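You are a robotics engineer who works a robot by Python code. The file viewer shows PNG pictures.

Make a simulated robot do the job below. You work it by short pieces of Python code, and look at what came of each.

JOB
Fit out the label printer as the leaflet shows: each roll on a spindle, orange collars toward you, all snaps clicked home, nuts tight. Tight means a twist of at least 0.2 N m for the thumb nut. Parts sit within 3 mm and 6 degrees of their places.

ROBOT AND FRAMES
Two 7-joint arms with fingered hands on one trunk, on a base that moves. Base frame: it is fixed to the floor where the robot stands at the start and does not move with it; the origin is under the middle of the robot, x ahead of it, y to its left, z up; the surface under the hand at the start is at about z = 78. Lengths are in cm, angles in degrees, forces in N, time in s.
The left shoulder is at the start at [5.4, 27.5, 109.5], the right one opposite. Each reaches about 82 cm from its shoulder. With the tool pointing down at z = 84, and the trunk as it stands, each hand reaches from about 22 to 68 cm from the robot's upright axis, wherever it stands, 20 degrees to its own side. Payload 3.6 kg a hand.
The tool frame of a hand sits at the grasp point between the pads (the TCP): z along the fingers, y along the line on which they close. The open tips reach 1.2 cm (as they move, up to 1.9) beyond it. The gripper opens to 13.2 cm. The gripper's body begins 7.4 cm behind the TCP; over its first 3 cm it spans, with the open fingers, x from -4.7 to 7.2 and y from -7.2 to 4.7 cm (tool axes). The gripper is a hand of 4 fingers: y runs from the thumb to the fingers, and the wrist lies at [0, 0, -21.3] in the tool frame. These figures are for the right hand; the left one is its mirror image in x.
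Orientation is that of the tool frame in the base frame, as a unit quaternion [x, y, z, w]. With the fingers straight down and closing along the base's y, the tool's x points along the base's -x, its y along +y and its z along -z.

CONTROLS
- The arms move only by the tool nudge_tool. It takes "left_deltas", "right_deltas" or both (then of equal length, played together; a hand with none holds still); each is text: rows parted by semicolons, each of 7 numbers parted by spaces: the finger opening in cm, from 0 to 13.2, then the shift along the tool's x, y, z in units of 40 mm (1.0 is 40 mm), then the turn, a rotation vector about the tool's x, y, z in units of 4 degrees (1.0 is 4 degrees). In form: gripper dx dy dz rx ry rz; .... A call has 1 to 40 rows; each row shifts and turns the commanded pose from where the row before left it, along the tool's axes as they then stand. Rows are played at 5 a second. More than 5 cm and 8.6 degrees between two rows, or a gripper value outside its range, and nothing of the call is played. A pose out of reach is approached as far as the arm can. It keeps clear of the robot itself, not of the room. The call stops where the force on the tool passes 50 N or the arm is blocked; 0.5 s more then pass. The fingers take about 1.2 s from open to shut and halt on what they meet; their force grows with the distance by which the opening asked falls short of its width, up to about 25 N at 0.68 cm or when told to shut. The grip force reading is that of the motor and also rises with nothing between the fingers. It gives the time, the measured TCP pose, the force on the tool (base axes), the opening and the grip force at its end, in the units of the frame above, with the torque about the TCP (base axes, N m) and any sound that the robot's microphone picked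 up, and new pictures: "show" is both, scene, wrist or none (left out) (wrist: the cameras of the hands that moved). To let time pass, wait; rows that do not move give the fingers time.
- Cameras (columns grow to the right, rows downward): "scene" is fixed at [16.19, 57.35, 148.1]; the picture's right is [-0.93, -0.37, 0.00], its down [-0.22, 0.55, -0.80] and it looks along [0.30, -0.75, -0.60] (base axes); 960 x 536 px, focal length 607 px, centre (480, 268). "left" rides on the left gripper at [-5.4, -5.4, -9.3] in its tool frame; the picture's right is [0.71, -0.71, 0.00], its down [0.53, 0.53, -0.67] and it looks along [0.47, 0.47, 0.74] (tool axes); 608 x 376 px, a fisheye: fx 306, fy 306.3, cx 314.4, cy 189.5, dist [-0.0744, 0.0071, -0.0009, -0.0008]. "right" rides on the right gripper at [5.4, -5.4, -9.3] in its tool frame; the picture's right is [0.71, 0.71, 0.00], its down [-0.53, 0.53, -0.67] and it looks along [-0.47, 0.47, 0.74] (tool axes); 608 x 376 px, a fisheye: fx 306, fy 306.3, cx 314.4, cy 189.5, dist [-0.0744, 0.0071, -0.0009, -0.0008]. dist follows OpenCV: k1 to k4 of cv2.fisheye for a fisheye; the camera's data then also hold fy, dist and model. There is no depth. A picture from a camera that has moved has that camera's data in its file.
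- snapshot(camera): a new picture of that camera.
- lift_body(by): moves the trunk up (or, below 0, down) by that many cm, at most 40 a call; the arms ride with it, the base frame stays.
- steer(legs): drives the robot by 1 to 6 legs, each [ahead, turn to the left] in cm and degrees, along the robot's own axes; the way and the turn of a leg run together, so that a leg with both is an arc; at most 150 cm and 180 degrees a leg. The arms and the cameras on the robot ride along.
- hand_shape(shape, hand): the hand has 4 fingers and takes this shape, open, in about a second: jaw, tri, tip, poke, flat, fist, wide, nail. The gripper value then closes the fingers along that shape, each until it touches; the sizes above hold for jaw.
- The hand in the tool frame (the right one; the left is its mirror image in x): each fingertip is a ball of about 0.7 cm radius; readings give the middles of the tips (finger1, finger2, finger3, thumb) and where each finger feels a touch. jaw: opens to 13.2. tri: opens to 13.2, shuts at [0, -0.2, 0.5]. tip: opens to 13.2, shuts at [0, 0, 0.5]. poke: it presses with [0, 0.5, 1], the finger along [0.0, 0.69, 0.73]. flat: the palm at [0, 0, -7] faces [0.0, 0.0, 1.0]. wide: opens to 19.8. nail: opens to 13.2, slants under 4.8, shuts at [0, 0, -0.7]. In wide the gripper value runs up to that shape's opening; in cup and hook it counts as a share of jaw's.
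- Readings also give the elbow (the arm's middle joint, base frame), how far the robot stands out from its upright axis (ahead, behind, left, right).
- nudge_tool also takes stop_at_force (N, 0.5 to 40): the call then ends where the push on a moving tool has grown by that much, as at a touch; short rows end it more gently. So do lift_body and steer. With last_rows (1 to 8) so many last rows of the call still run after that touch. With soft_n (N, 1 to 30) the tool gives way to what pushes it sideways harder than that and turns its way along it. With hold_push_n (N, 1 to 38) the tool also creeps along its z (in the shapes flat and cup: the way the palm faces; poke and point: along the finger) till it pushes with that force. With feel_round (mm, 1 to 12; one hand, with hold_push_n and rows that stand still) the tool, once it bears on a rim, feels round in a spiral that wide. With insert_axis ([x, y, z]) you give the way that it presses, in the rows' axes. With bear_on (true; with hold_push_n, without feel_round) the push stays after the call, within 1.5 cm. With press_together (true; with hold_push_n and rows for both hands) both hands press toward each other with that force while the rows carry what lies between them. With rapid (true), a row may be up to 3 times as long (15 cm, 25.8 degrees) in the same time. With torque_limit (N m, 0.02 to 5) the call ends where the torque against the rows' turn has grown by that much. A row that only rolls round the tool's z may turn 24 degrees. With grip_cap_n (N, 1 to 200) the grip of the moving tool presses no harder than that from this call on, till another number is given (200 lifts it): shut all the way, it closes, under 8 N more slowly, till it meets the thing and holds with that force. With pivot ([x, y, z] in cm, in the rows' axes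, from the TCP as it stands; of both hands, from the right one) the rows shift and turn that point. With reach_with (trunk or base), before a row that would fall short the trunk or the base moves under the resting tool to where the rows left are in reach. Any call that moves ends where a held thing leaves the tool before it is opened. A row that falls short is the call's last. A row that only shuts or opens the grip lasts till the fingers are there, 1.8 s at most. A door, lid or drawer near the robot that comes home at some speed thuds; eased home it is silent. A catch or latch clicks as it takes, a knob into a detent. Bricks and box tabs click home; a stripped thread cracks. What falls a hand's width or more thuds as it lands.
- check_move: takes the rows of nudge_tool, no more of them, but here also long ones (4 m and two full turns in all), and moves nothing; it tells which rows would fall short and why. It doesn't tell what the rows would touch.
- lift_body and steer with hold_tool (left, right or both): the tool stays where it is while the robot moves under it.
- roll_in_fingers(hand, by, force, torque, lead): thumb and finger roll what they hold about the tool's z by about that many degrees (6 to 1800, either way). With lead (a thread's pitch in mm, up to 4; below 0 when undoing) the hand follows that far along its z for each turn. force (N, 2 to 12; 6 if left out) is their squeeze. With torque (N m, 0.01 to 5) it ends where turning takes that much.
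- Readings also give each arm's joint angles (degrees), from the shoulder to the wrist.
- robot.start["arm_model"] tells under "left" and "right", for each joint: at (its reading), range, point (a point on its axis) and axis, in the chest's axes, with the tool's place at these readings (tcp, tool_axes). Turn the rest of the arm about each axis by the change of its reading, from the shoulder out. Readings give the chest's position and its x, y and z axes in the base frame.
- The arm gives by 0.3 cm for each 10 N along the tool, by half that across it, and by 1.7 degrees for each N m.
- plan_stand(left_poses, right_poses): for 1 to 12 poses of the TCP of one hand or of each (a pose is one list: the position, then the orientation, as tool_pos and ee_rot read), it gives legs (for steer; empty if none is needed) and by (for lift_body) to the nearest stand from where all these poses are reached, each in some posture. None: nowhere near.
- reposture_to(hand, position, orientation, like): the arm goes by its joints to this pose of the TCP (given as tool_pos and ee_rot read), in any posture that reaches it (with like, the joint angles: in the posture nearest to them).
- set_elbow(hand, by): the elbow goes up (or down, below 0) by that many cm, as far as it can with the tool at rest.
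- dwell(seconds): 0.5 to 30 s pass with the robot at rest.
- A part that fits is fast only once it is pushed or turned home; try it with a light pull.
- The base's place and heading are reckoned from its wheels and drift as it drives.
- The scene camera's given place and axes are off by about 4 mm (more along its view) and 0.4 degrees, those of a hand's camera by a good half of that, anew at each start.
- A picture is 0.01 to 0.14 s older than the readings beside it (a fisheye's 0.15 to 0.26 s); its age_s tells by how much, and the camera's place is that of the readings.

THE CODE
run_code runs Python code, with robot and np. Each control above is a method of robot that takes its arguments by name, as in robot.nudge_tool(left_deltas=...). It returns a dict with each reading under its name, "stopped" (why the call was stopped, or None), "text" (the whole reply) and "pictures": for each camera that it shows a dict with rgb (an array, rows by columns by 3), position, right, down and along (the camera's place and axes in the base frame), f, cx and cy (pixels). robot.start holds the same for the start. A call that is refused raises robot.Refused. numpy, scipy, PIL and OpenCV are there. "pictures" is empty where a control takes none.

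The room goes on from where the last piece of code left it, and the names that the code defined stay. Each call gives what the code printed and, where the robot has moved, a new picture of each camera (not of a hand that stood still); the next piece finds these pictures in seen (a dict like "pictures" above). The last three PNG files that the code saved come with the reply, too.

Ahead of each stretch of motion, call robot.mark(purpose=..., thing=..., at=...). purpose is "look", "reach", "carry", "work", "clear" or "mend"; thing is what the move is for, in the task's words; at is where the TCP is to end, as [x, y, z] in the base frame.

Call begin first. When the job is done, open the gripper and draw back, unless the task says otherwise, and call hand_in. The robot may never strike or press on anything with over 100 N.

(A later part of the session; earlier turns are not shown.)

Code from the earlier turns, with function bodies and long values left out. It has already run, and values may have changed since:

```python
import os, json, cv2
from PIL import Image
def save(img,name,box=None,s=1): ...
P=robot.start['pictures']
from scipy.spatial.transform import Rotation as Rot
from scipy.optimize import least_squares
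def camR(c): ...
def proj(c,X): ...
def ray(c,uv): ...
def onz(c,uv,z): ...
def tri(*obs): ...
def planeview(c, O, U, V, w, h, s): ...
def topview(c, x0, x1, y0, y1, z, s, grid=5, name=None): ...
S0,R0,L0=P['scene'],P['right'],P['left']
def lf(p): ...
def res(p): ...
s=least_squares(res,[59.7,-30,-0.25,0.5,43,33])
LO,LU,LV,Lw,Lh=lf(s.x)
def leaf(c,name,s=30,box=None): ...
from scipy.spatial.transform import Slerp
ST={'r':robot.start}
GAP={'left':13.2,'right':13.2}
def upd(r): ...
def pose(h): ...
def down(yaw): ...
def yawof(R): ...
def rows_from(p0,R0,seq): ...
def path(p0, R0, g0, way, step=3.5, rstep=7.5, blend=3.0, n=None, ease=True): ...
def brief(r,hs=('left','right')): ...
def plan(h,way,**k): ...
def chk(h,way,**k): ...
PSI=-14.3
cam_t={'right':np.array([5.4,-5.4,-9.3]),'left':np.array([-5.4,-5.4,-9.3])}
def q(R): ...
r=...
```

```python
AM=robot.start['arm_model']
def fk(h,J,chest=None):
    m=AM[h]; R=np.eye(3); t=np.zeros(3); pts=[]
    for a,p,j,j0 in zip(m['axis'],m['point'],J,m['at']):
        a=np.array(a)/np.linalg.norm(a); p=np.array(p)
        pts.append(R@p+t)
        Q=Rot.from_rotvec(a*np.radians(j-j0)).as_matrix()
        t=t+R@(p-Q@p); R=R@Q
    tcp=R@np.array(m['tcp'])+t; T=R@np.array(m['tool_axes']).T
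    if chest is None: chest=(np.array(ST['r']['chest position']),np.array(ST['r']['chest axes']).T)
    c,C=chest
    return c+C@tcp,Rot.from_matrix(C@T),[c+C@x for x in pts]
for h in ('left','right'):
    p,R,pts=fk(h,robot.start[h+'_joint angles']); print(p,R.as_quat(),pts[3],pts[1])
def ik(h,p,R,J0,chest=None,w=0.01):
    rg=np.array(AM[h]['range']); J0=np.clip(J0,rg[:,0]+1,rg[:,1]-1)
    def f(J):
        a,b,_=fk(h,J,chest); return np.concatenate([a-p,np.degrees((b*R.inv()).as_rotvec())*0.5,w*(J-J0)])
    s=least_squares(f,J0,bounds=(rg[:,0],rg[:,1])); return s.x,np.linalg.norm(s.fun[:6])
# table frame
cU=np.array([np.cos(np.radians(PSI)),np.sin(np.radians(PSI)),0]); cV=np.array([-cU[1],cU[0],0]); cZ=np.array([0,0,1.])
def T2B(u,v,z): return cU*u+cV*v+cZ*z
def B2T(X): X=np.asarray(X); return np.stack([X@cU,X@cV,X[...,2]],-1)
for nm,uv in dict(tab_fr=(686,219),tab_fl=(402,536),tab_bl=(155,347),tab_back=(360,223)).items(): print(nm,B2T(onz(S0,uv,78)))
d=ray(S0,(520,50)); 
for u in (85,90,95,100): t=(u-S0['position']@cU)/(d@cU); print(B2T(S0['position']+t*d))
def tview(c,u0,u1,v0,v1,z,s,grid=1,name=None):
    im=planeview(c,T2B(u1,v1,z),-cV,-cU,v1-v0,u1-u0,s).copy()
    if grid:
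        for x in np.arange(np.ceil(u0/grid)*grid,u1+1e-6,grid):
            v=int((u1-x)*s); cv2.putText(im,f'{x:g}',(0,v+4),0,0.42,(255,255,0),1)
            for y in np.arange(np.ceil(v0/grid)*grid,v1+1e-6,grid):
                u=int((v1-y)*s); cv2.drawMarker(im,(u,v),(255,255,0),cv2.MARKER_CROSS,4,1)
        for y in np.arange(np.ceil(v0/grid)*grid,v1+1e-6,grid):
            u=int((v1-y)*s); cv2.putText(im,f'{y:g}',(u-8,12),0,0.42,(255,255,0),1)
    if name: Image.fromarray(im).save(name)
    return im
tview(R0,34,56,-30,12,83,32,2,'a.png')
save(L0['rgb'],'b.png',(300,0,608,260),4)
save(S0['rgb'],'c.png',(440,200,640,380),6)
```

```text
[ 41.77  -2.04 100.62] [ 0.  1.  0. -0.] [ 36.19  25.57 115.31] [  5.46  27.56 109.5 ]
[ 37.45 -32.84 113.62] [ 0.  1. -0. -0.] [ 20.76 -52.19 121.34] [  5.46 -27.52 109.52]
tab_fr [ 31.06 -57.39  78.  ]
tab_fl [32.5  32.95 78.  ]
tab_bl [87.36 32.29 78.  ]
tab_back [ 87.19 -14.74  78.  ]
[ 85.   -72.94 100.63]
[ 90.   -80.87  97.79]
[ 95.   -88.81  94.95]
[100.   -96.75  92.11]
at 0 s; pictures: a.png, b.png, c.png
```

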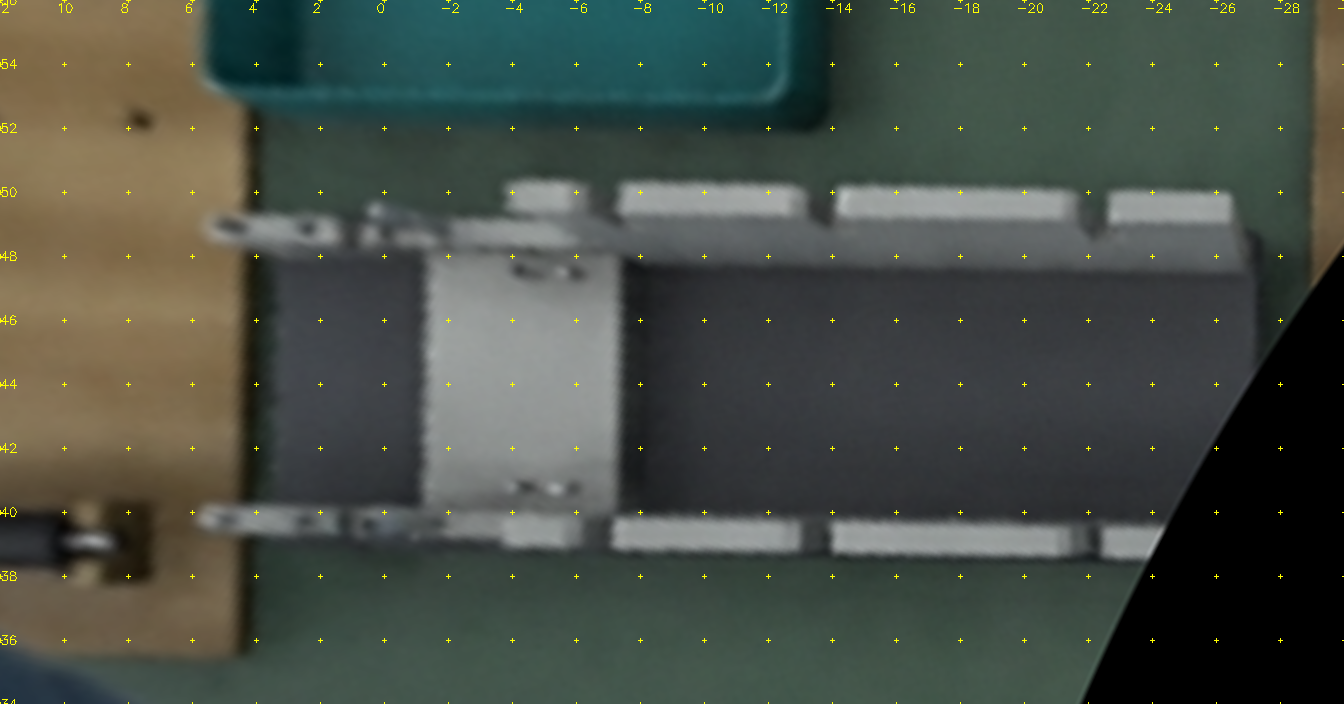

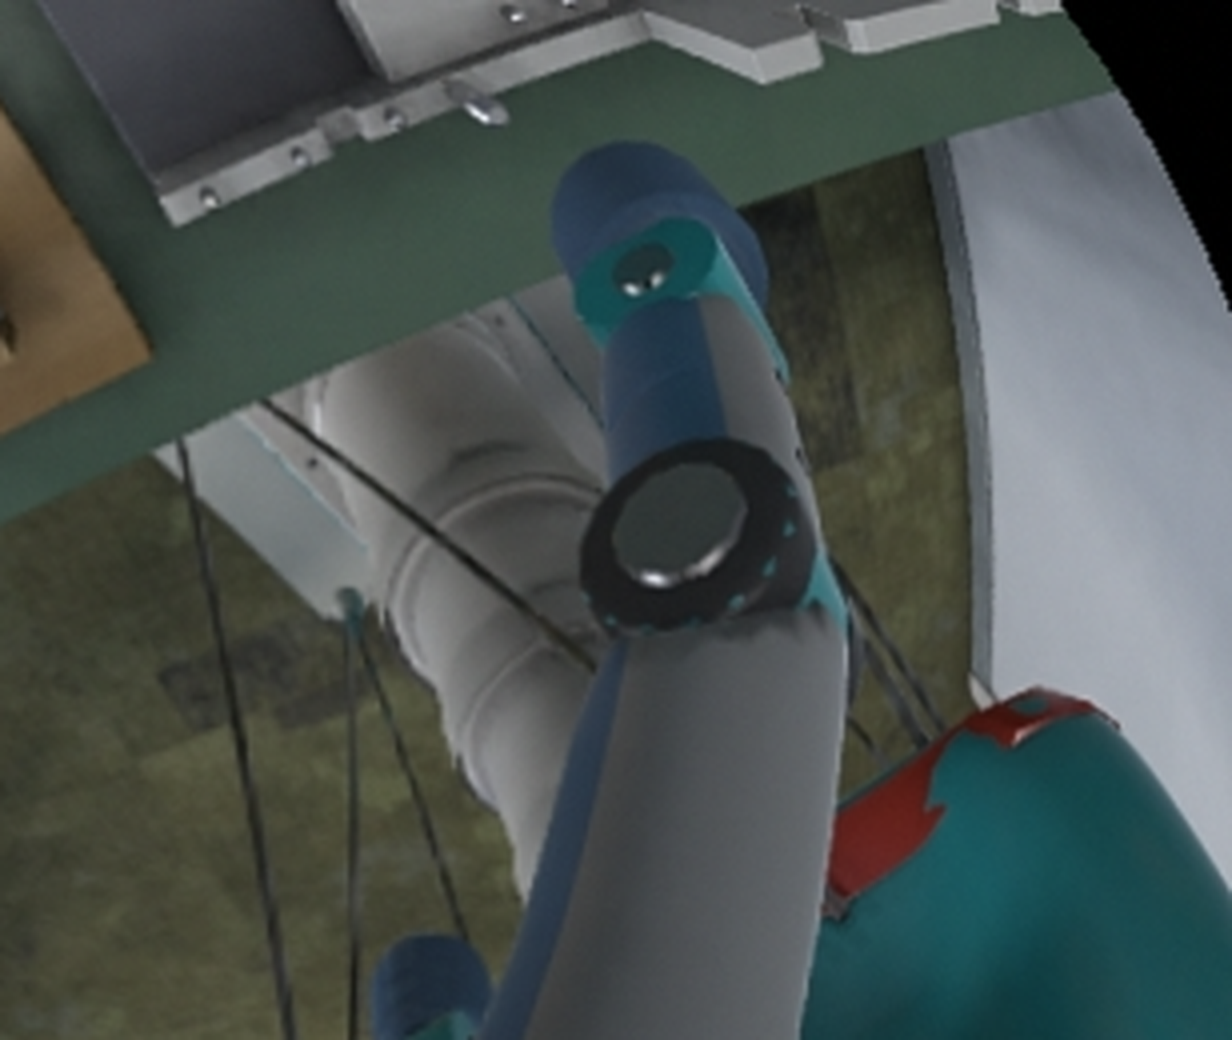

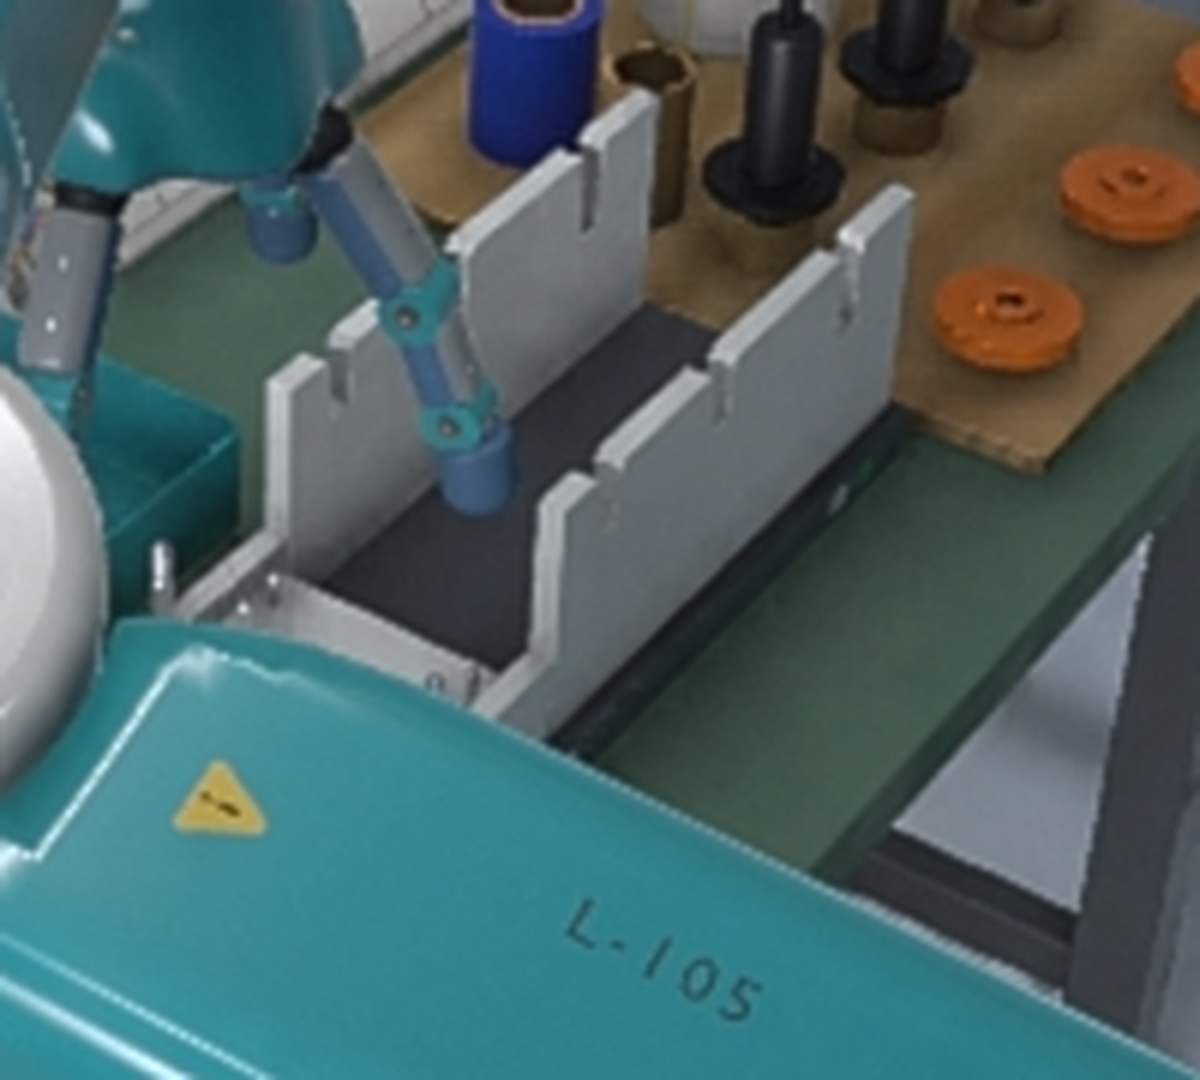

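```python
print('wall foot',B2T(onz(L0,(300+970/4,400/4),0)),B2T(onz(L0,(300+930/4,160/4),0)))
robot.mark(purpose='reach',thing='printer parts on the bench',at=[45,-20.6,100.5])
r=upd(robot.steer(legs=[[8,-24]])); print(r['text'])
```

```text
wall foot [-43.34 -72.52   0.  ] [-10.03 -72.53   0.  ]
time: 1.9
left_tool_pos: [45.74, -18.68, 100.58]
left_ee_rot: [0.205, 0.979, 0.0, -0.002]
left_contact_force: [-0.2, -0.3, -0.6]
left_ft_torque: [-0.02, 0.01, -0.03]
left_finger_gap: 13.21
left_finger_force: 0.1
left_shape: jaw
left_fingertips: [[-7.33, 0.04, 0.54], [-0.01, 7.29, 0.56], [7.26, 0.03, 0.57], [0.0, -7.35, 0.55]]
left_joint angles: [102.3, 22.5, -61.8, 84.0, -81.3, 102.4, -5.6]
left_elbow: [51.64, 8.72, 115.32]
right_tool_pos: [29.46, -45.16, 113.52]
right_ee_rot: [0.203, 0.979, 0.0, 0.0]
right_contact_force: [-0.4, 0.5, -0.7]
right_ft_torque: [0.04, 0.0, 0.02]
right_finger_gap: 13.17
right_finger_force: 0.0
right_shape: jaw
right_fingertips: [[7.23, -0.01, 0.5], [-0.05, 7.24, 0.5], [-7.18, 0.01, 0.52], [-0.05, -7.26, 0.47]]
right_joint angles: [102.6, 82.6, -56.5, 105.0, -59.7, 115.3, 144.9]
right_elbow: [6.4, -55.9, 121.31]
trunk travel left (down, up): [-35.0, 32.6]
robot x, y, heading: [8.25, -0.03, -23.6]
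stands out: [49.8, 25.0, 34.5, 58.9]
chest position: [9.52, -0.67, 107.29]
chest axes: [[0.915, -0.3986, -0.0629], [0.3994, 0.9168, 0.0001], [0.0576, -0.0252, 0.998]]
at 2 s; pictures: scene, right, left
```

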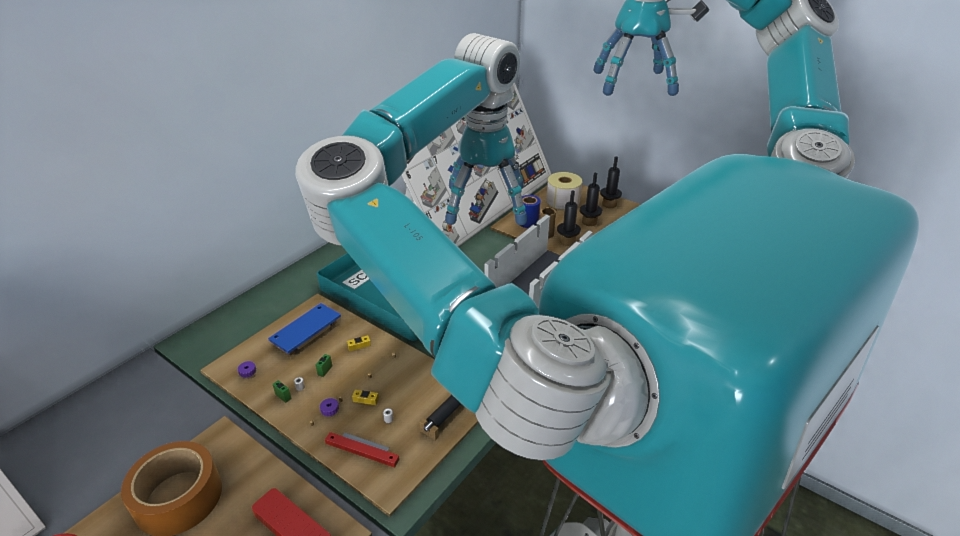

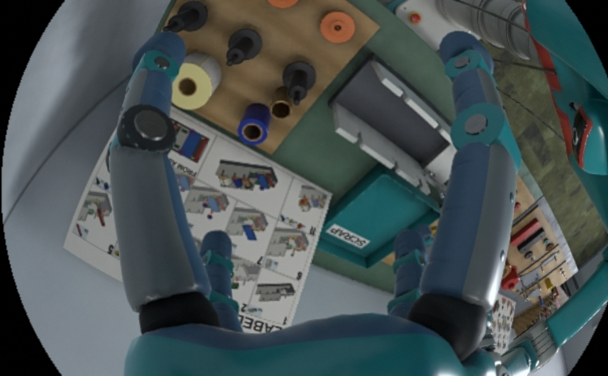

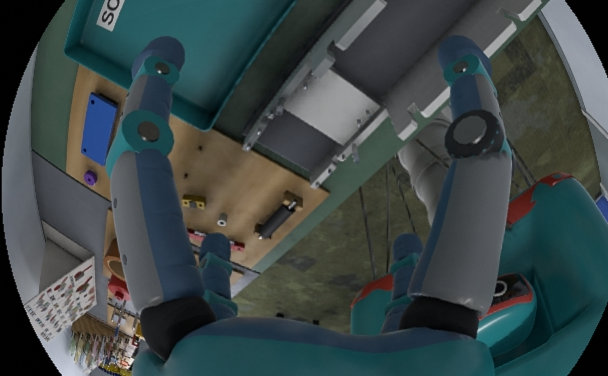

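```python
PICS={}
def keep(name,c,r=None,h=None):
    c=dict(c); r=r or ST['r']
    if h: c['tp']=np.array(r[h+'_tool_pos']); c['tq']=np.array(r[h+'_ee_rot']); c['hand']=h; c['tips']=r[h+'_fingertips']
    PICS[name]=c; return c
keep('S0',S0);keep('R0',R0,robot.start,'right');keep('L0',L0,robot.start,'left')
S1=keep('S1',seen['scene']);R1=keep('R1',seen['right'],h='right');L1=keep('L1',seen['left'],h='left')
CAMAX={'right':np.array([[0.7071,0.7071,0],[-0.527,0.527,-0.667],[-0.4715,0.4715,0.745]]),'left':np.array([[0.7071,-0.7071,0],[0.527,0.527,-0.667],[0.4715,0.4715,0.745]])}
def vcam(h,p,R):
    c=dict(R0); A=R.apply(CAMAX[h]); c.update(position=np.array(p)+R.apply(cam_t[h]),right=A[0],down=A[1],along=A[2]); return c
def simview(c,base,polys,name):
    im=base['rgb'].copy()//2
    for pl in polys:
        pl=np.array(pl); pts=np.concatenate([np.linspace(pl[i],pl[i+1],20) for i in range(len(pl)-1)])
        cv2.polylines(im,[proj(c,pts).round().astype(np.int32)],False,(255,255,0),1)
    Image.fromarray(im).save(name); return im
def LP(a,b): return LO+LU*a+LV*(Lh-b)
lines=[[LP(a,2.5),LP(a,29)] for a in (1,9,17.2,25.3,33.4,41)]+[[LP(1,b),LP(41,b)] for b in (2.5,11.3,20.2,29)]
Ln=np.cross(LU,LV); print(Ln)
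def lookpose(h,target,dist,az,el):
    d=np.array([np.cos(np.radians(el))*np.cos(np.radians(az)),np.cos(np.radians(el))*np.sin(np.radians(az)),-np.sin(np.radians(el))])
    R=down(az-45 if h=='right' else az-135); ax=np.cross(d,[0,0,1]); ax/=np.linalg.norm(ax)
    R=Rot.from_rotvec(ax*np.radians(48.2-el))*R
    return np.array(target)-d*dist-R.apply(cam_t[h]),R
ims=[]
for tg,dist in ((LP(13,9.5),21),(LP(32,9.5),21)):
    p,R=lookpose('right',tg,dist,-15,24); c=vcam('right',p,R); print(p,R.apply([0,0,1]),c['along'])
    tips=p+R.apply(np.array(robot.start['right_fingertips'])); print('tip dist to leaflet',(tips-LO)@Ln, tips[:,2])
    ims.append(simview(c,R0,lines,'a.png')); chk('right',[(p,R)])
Image.fromarray(np.hstack(ims)).save('a.png')
leaf(R1,'b.png')
save(L1['rgb'],'c.png',(200,0,480,260),5)
```

```text
[-0.85  0.23  0.47]
[ 57.19 -42.78  99.25] [ 0.4  -0.11 -0.91] [ 0.88 -0.24 -0.41]
tip dist to leaflet [11.64  5.39  5.4  11.63] [ 96.69 100.91 100.86  96.73]
every row is in reach
right fingertips at the last pose, as now bent (base frame): [[54.1, -36.7, 96.8], [63.1, -39.1, 101.0], [60.5, -49.0, 101.0], [51.4, -46.6, 96.8]]
[ 52.24 -61.12  99.25] [ 0.4  -0.11 -0.91] [ 0.88 -0.24 -0.41]
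tip dist to leaflet [11.64  5.39  5.4  11.63] [ 96.69 100.91 100.86  96.73]
every row is in reach
right fingertips at the last pose, as now bent (base frame): [[49.2, -55.0, 96.8], [58.1, -57.5, 100.9], [55.5, -67.3, 100.9], [46.4, -64.9, 96.7]]
at 2 s; pictures: scene, a.png, b.png, c.png
```

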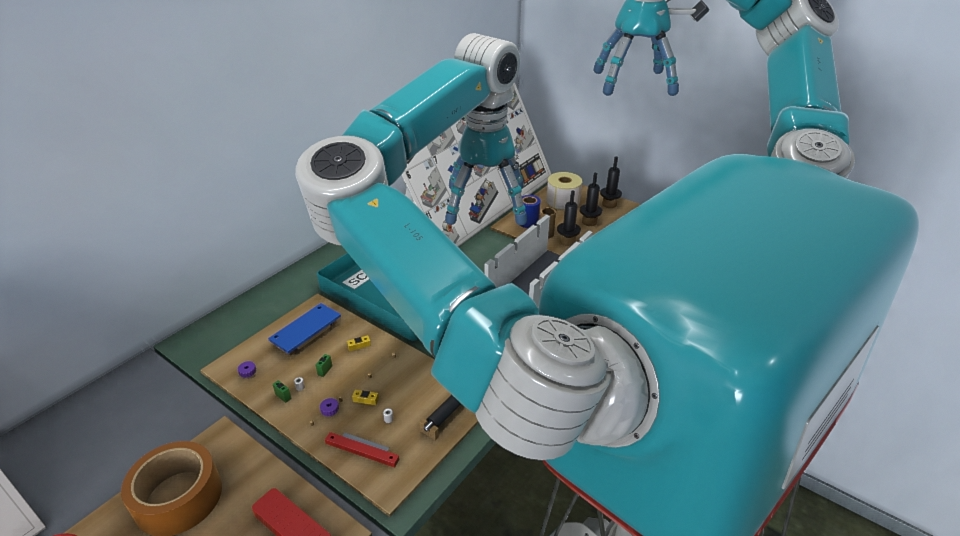

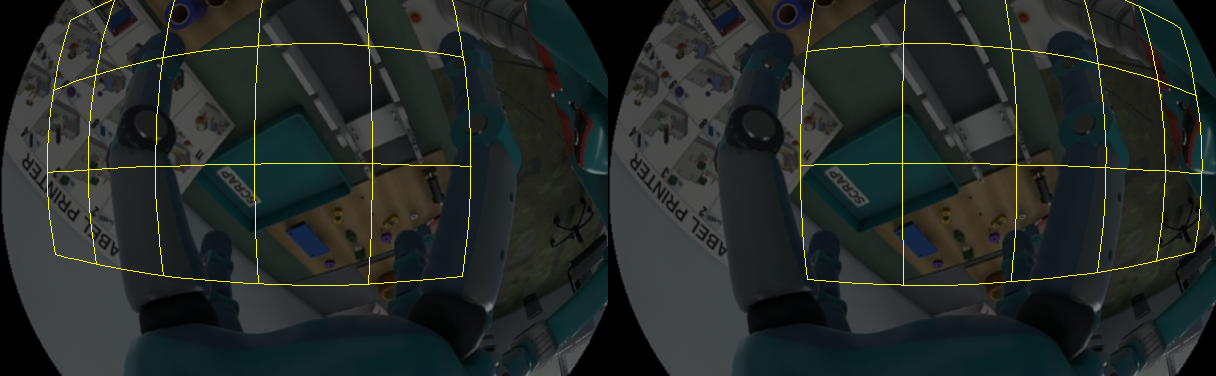

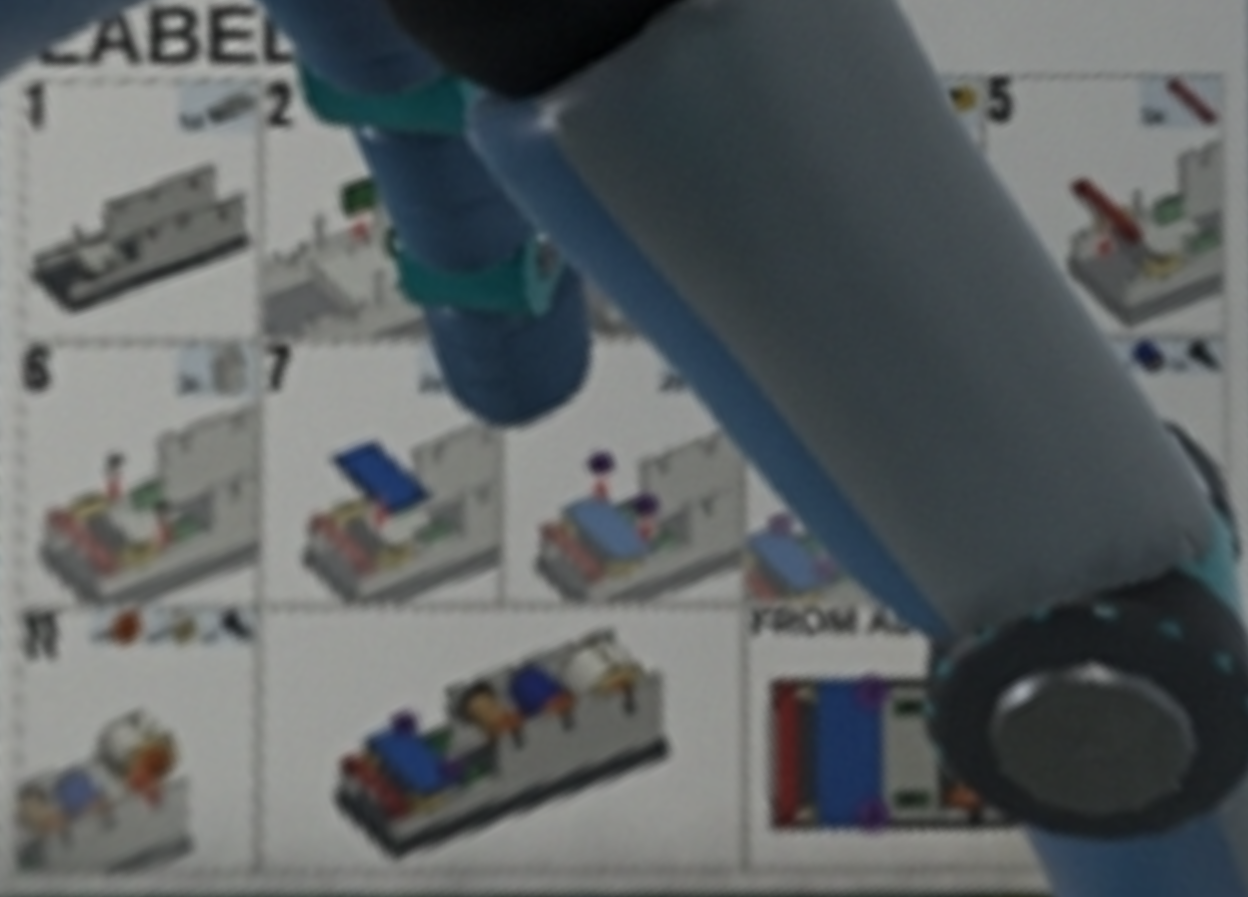

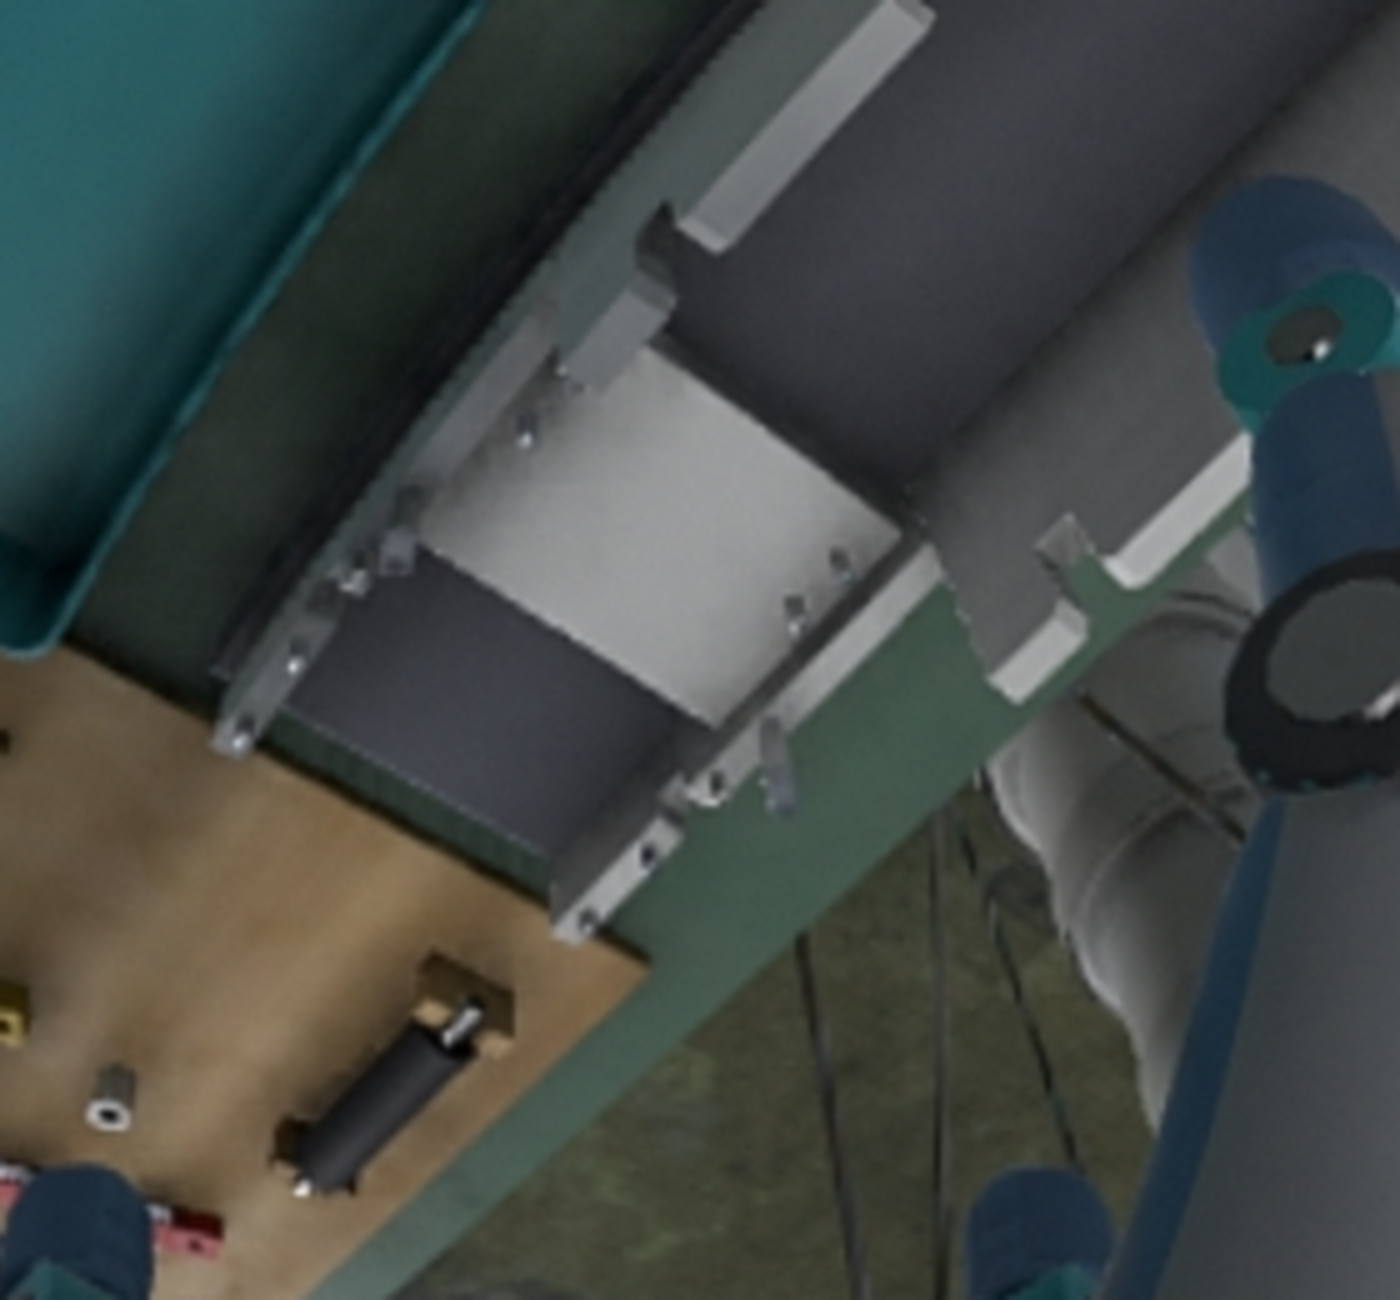

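```python
def go(h,way,show=None,kw={},**k):
    rows=plan(h,way,**k)
    a={h+'_deltas':rows}; a.update(kw)
    if show: a['show']=show
    r=upd(robot.nudge_tool(**a))
    for w in way:
        if len(w)>2 and w[2] is not None: GAP[h]=w[2]
    brief(r,(h,)); return r
def snap(h,name,n=1):
    acc=[]
    for i in range(n):
        r=robot.snapshot(camera=h); c=r['pictures'][h]; acc.append(c['rgb'].astype(float))
    c=dict(c); c['rgb']=np.mean(acc,0).round().astype(np.uint8)
    if 'left_tool_pos' in r: upd(r)
    return keep(name,c,h=h if h!='scene' else None)
p,R=lookpose('right',LP(32,13.5),24,-15,24); print(p)
im=simview(vcam('right',p,R),R0,lines,'a.png')
robot.mark(purpose='look',thing='leaflet',at=p.round(1).tolist())
r=go('right',[(p+[-8,4,8],None),(p,R)],blend=8) if False else None
p0,Rr=pose('right'); Rm=Slerp([0,1],Rot.concatenate([Rr,R]))([0.6])[0]
r=go('right',[(p0*0.35+p*0.65+[0,0,3],Rm),(p,R)],blend=8)
R2=snap('right','R2',4)
leaf(R2,'b.png',50,(16,1,41.6,29.9))
print(r['right_elbow'])
```

```text
[ 47.76 -59.92  96.95]
t 5.0 stopped: None
  right [47.65, -59.88, 97.11] yaw -57.3 z [0.396, -0.108, -0.912] F [-0.3, 0.1, -0.8] T [-0.01, -0.02, 0.01] gap 13.17 grip 0.1 J [86.2, 75.4, -72.5, 85.1, -88.4, 70.2, 156.5]
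  extra {"right joints allow a turn about the tool's z of": [10.0, -320.0]}
[10.14, -57.27, 114.68]
at 5 s; pictures: scene, right, a.png, b.png
```

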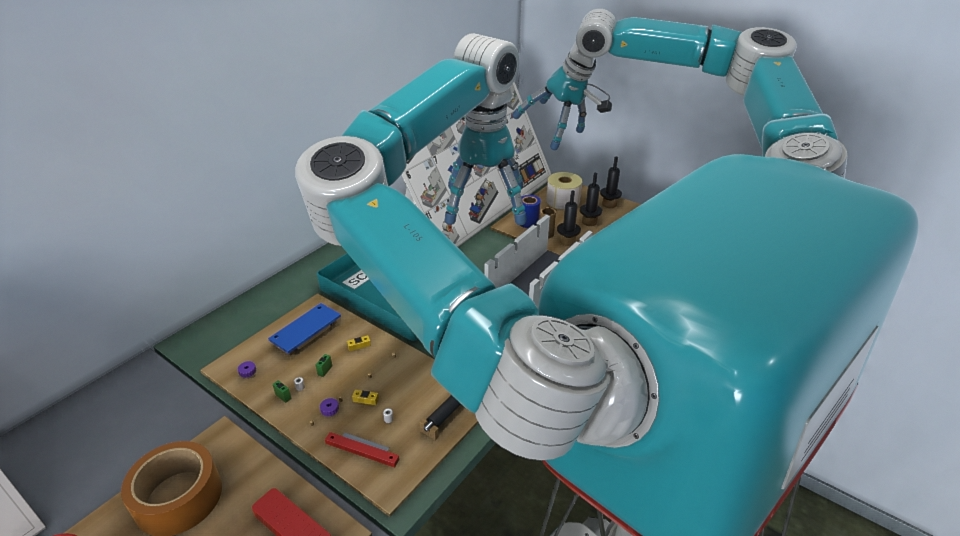

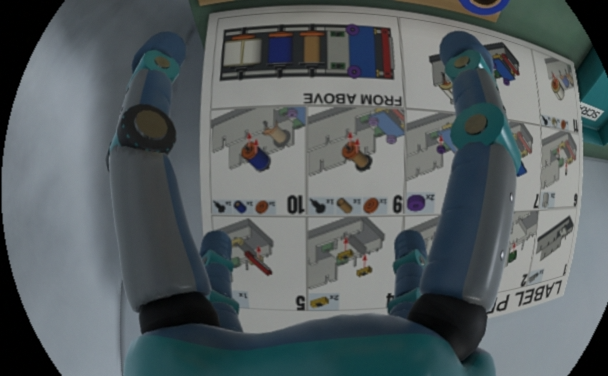

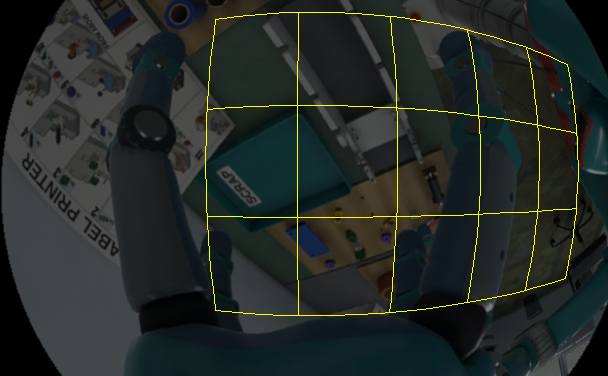

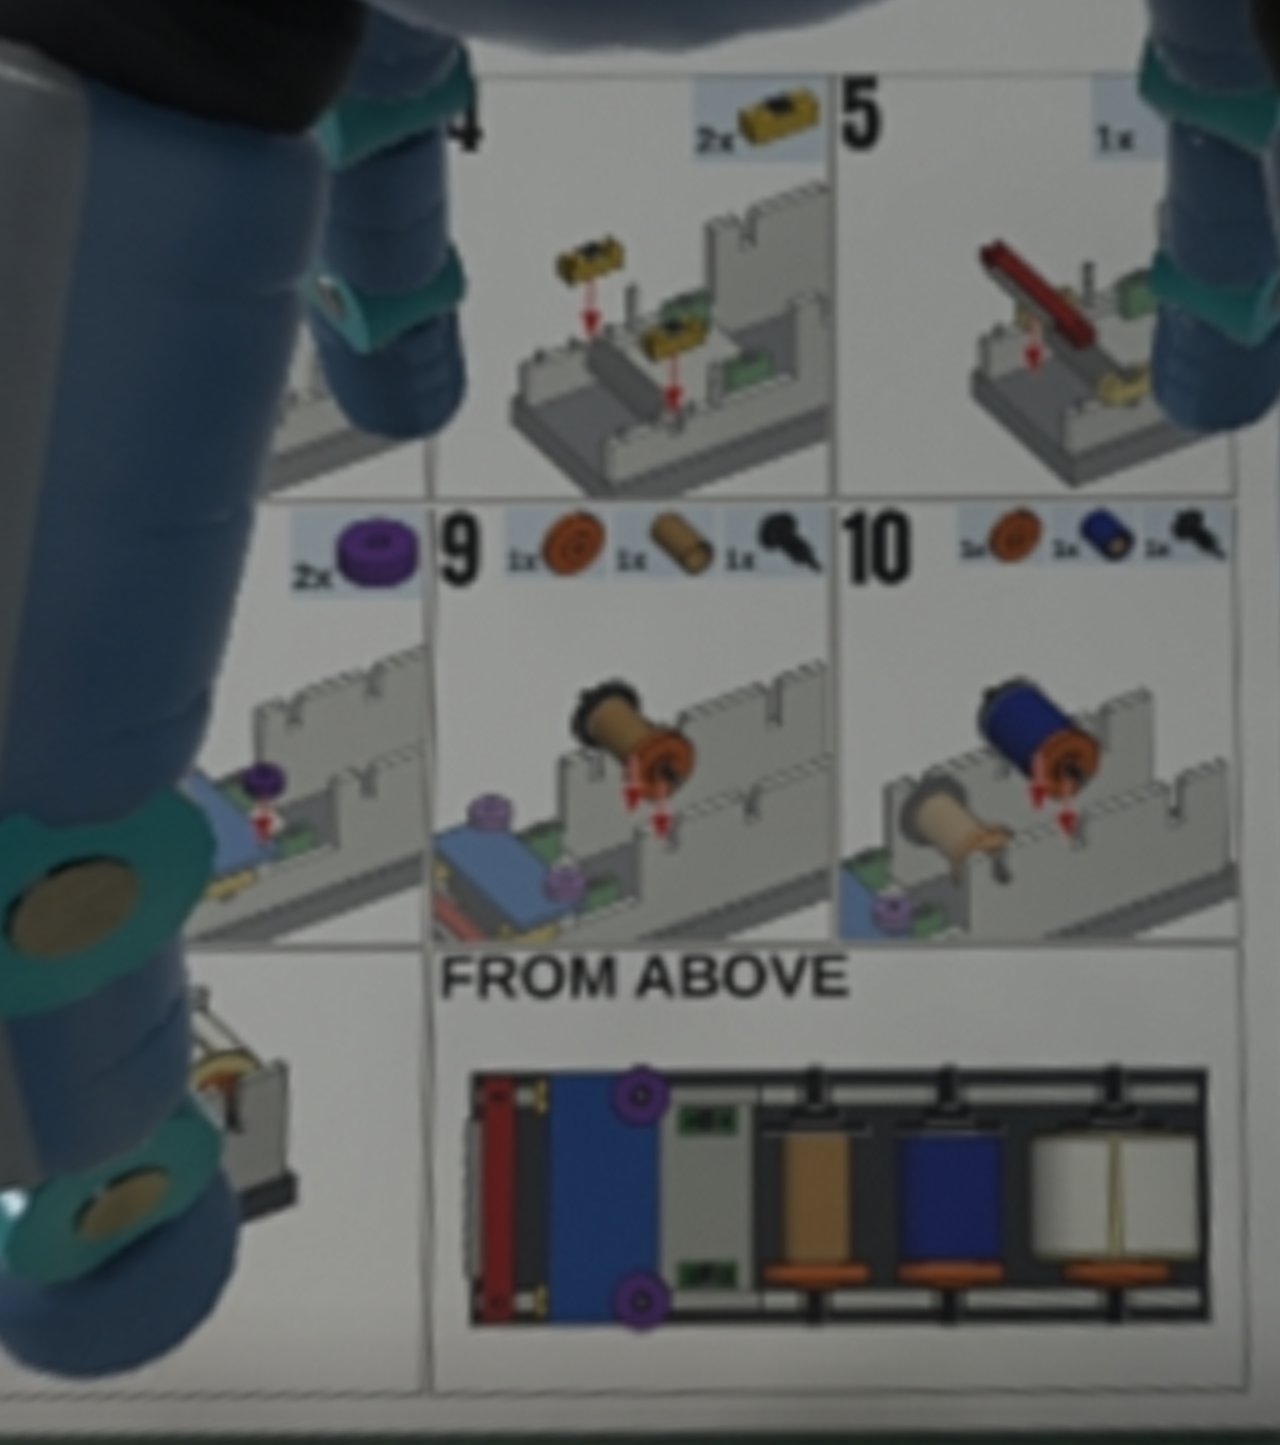

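```python
R2=snap('right','R2',16)
def sharp(im,s=3,a=1.0):
    return np.clip(im.astype(float)+a*(im.astype(float)-cv2.GaussianBlur(im,(0,0),s)),0,255).astype(np.uint8)
def gain(im,g): return np.clip(im.astype(float)*g,0,255).astype(np.uint8)
im=leaf(R2,'a.png',90,(24.5,21.5,41,28.5)); Image.fromarray(gain(sharp(im,7,1.2),1.5)).save('a.png')
im=leaf(R2,'b.png',90,(24.5,2.5,41,11)); Image.fromarray(gain(sharp(im,7,1.2),1.5)).save('b.png')
S1=snap('scene','S1',12)
save(sharp(S1['rgb'],1,0.6),'c.png',(220,290,480,480),6)
```

```text
at 5 s; pictures: a.png, b.png, c.png
```

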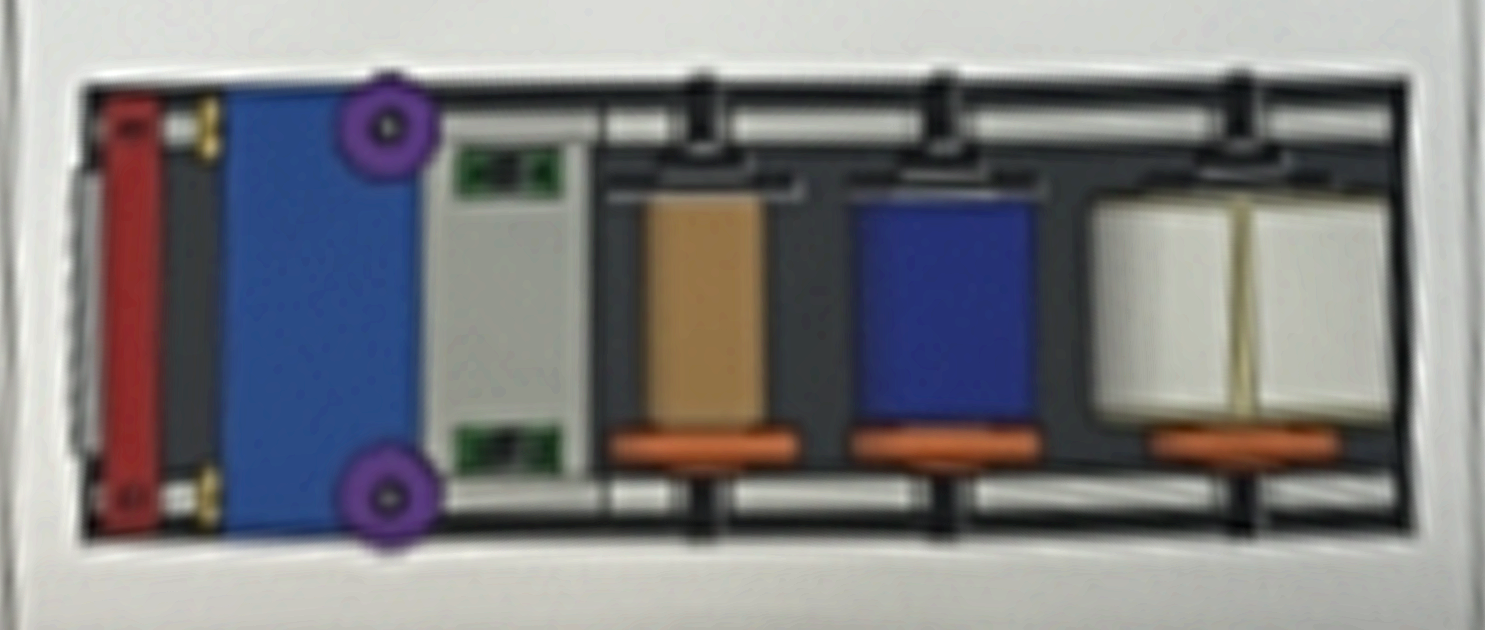

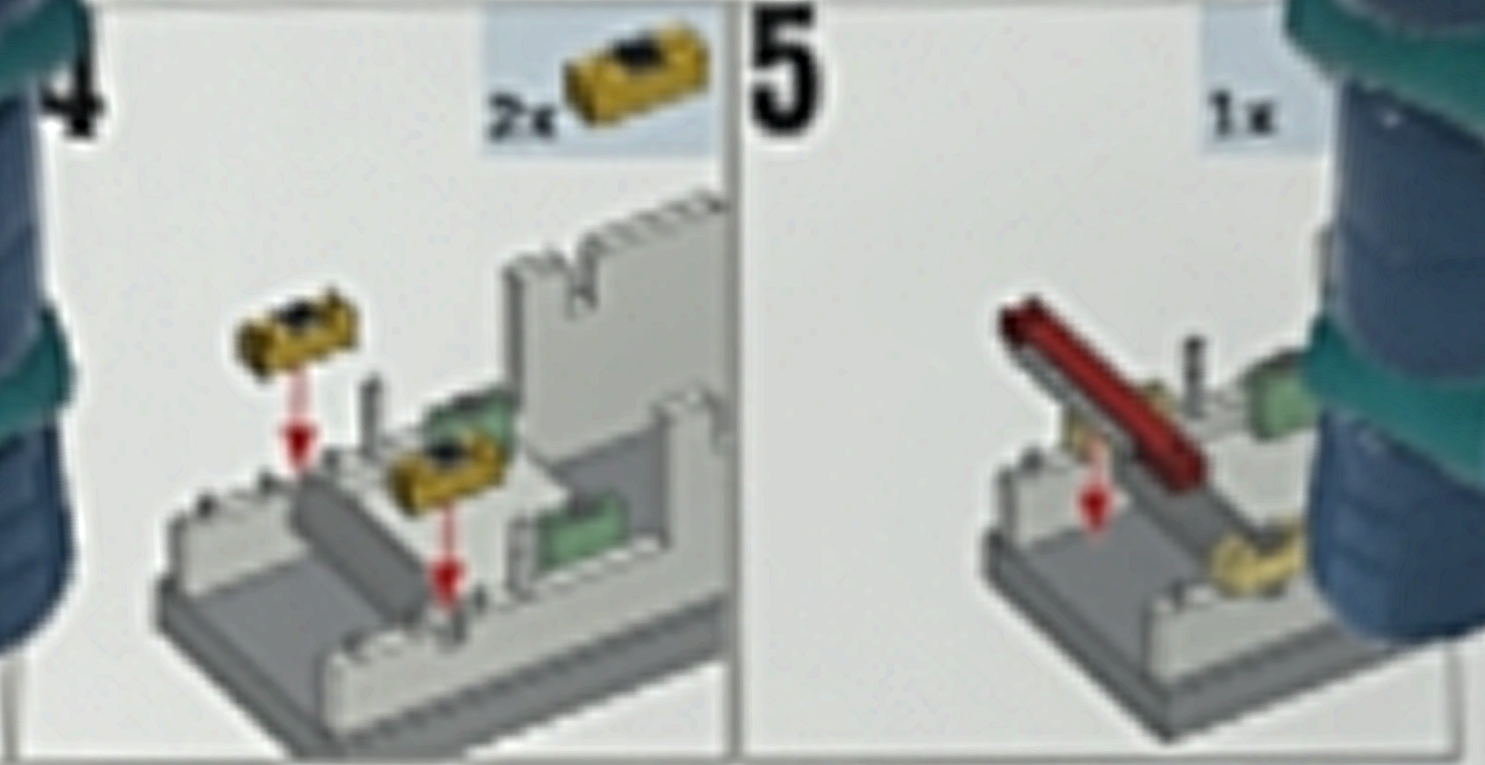

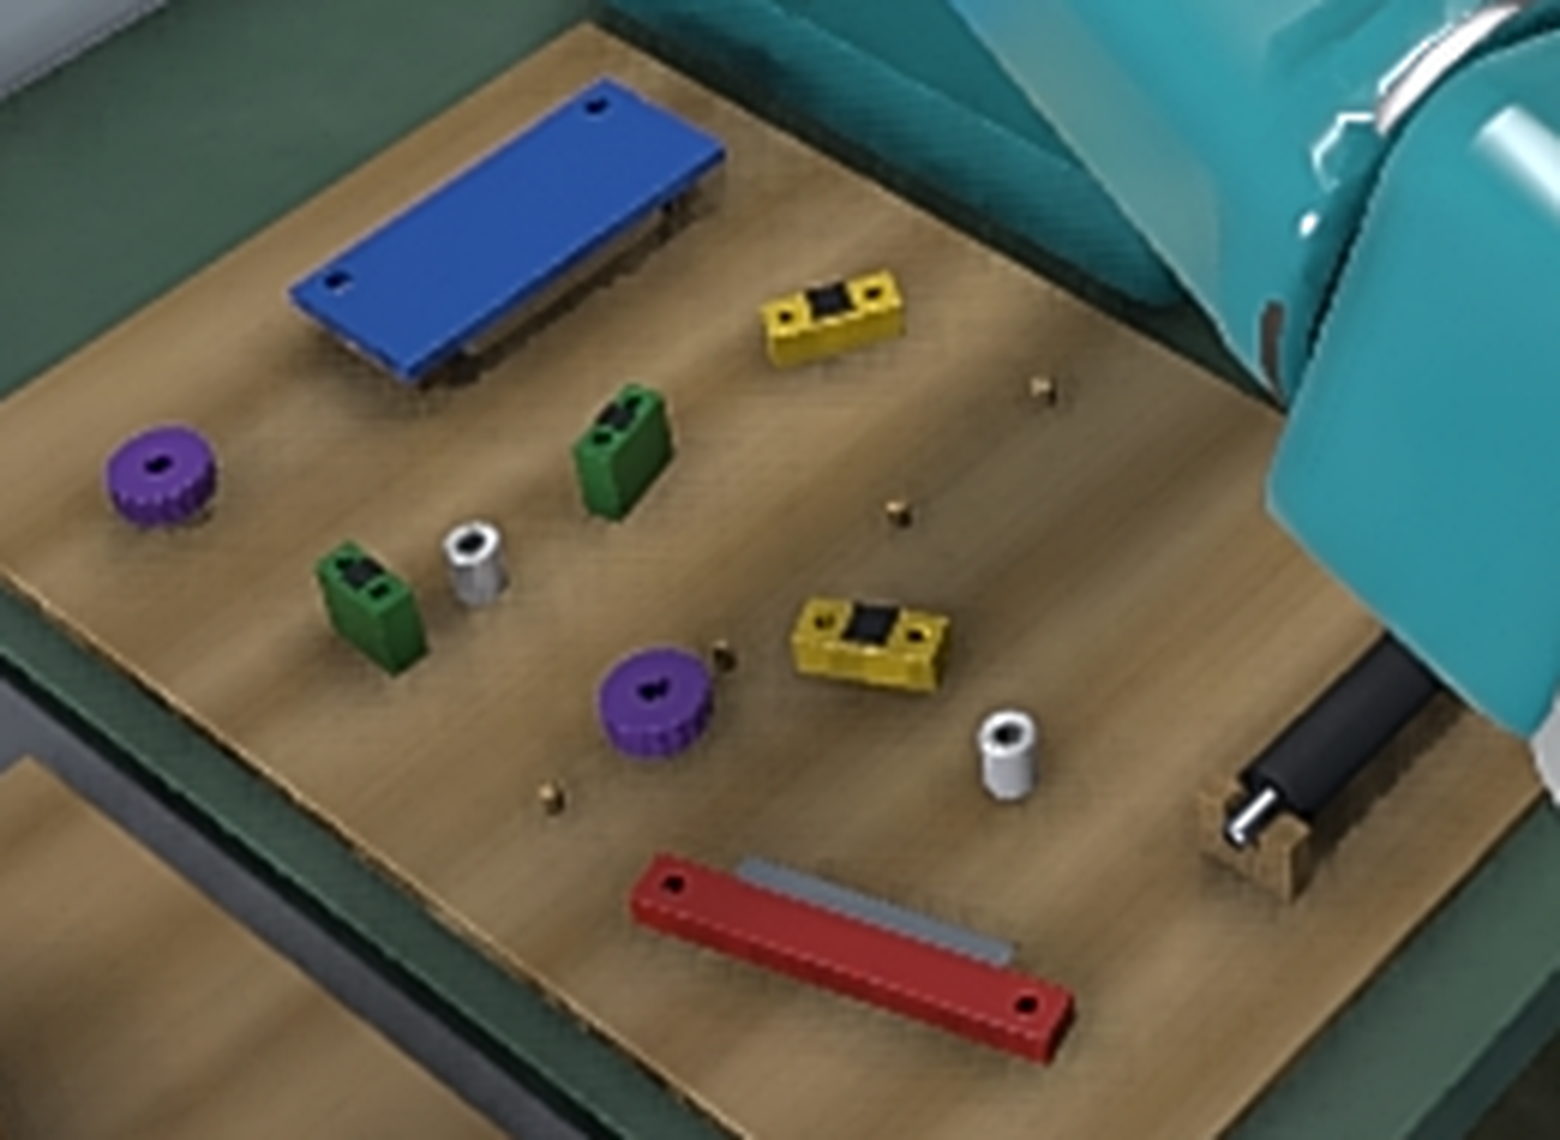

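```python
L1=snap('left','L1',10)
robot.mark(purpose='reach',thing='green guide',at=[64,4,84])
r=upd(robot.hand_shape(shape='tip',hand='left')); print(r['text'])
S2=snap('scene','S2',4); L1b=snap('left','L1b',6)
save(S2['rgb'],'a.png',(410,90,570,260),6)
def zoom(c,name,box,s,g=1.0,marks=None,tick=10,sh=0.0):
    x0,y0,x1,y1=box
    im=c['rgb']
    if sh: im=sharp(im,1.0,sh)
    M=np.array([[s,0,-x0*s],[0,s,-y0*s]],float)
    im=cv2.warpAffine(im,M,(int((x1-x0)*s),int((y1-y0)*s)),flags=cv2.INTER_CUBIC)
    im=gain(im,g) if g>0 else (255*(im/255.)**(-g)).astype(np.uint8)
    if marks is not None:
        for m in marks:
            m=np.asarray(m,float)
            if m.ndim==1:
                uv=proj(c,m); cv2.drawMarker(im,tuple(((uv-[x0,y0])*s).round().astype(int).tolist()),(255,0,0),cv2.MARKER_CROSS,12,1)
            else:
                pts=np.concatenate([np.linspace(m[i],m[i+1],6) for i in range(len(m)-1)])
                cv2.polylines(im,[((proj(c,pts)-[x0,y0])*s*16).round().astype(np.int32)],False,(255,60,60),1,cv2.LINE_AA,4)
    if tick:
        for x in range(int(np.ceil(x0/tick)*tick),int(x1),tick):
            cv2.line(im,(int((x-x0)*s),0),(int((x-x0)*s),8),(255,255,0),1); cv2.putText(im,str(x),(int((x-x0)*s)-12,20),0,0.38,(255,255,0),1)
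        for y in range(int(np.ceil(y0/tick)*tick),int(y1),tick):
            cv2.line(im,(0,int((y-y0)*s)),(8,int((y-y0)*s)),(255,255,0),1); cv2.putText(im,str(y),(10,int((y-y0)*s)+4),0,0.38,(255,255,0),1)
    if name: Image.fromarray(im).save(name)
    return im
zoom(L1,'b.png',(235,35,425,200),8,1.4,sh=0.8)
zoom(L0,'c.png',(330,0,570,70),6,1.4,sh=0.8)
```

```text
time: 5.9
left_tool_pos: [45.76, -18.7, 100.43]
left_ee_rot: [0.205, 0.979, 0.0, -0.002]
left_contact_force: [0.0, 0.6, -0.1]
left_ft_torque: [-0.03, 0.0, -0.01]
left_finger_gap: 13.21
left_finger_force: 0.0
left_shape: tip
left_fingertips: [[-9.43, 0.02, -0.74], [-0.01, 7.29, 0.56], [9.38, 0.0, -0.8], [0.0, -7.35, 0.55]]
left_joint angles: [102.3, 22.6, -61.8, 84.0, -81.2, 102.5, -5.7]
left_elbow: [51.42, 9.19, 115.43]
right_tool_pos: [47.66, -59.89, 97.08]
right_ee_rot: [0.488, 0.847, 0.054, 0.202]
right_contact_force: [0.3, -1.1, 1.0]
right_ft_torque: [-0.05, 0.01, 0.01]
right_finger_gap: 13.17
right_finger_force: 0.2
right_shape: jaw
right_fingertips: [[7.23, -0.01, 0.5], [-0.05, 7.24, 0.5], [-7.18, 0.01, 0.52], [-0.05, -7.26, 0.47]]
right_joint angles: [86.1, 75.3, -72.5, 85.1, -88.4, 70.2, 156.5]
right_elbow: [10.34, -57.32, 114.85]
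trunk travel left (down, up): [-35.0, 32.6]
robot x, y, heading: [8.24, -0.02, -23.6]
stands out: [66.7, 25.9, 34.5, 58.6]
chest position: [9.49, -0.61, 107.15]
chest axes: [[0.9149, -0.3986, -0.0639], [0.3994, 0.9168, 0.0001], [0.0585, -0.0256, 0.998]]
at 6 s; pictures: scene, a.png, b.png, c.png
```

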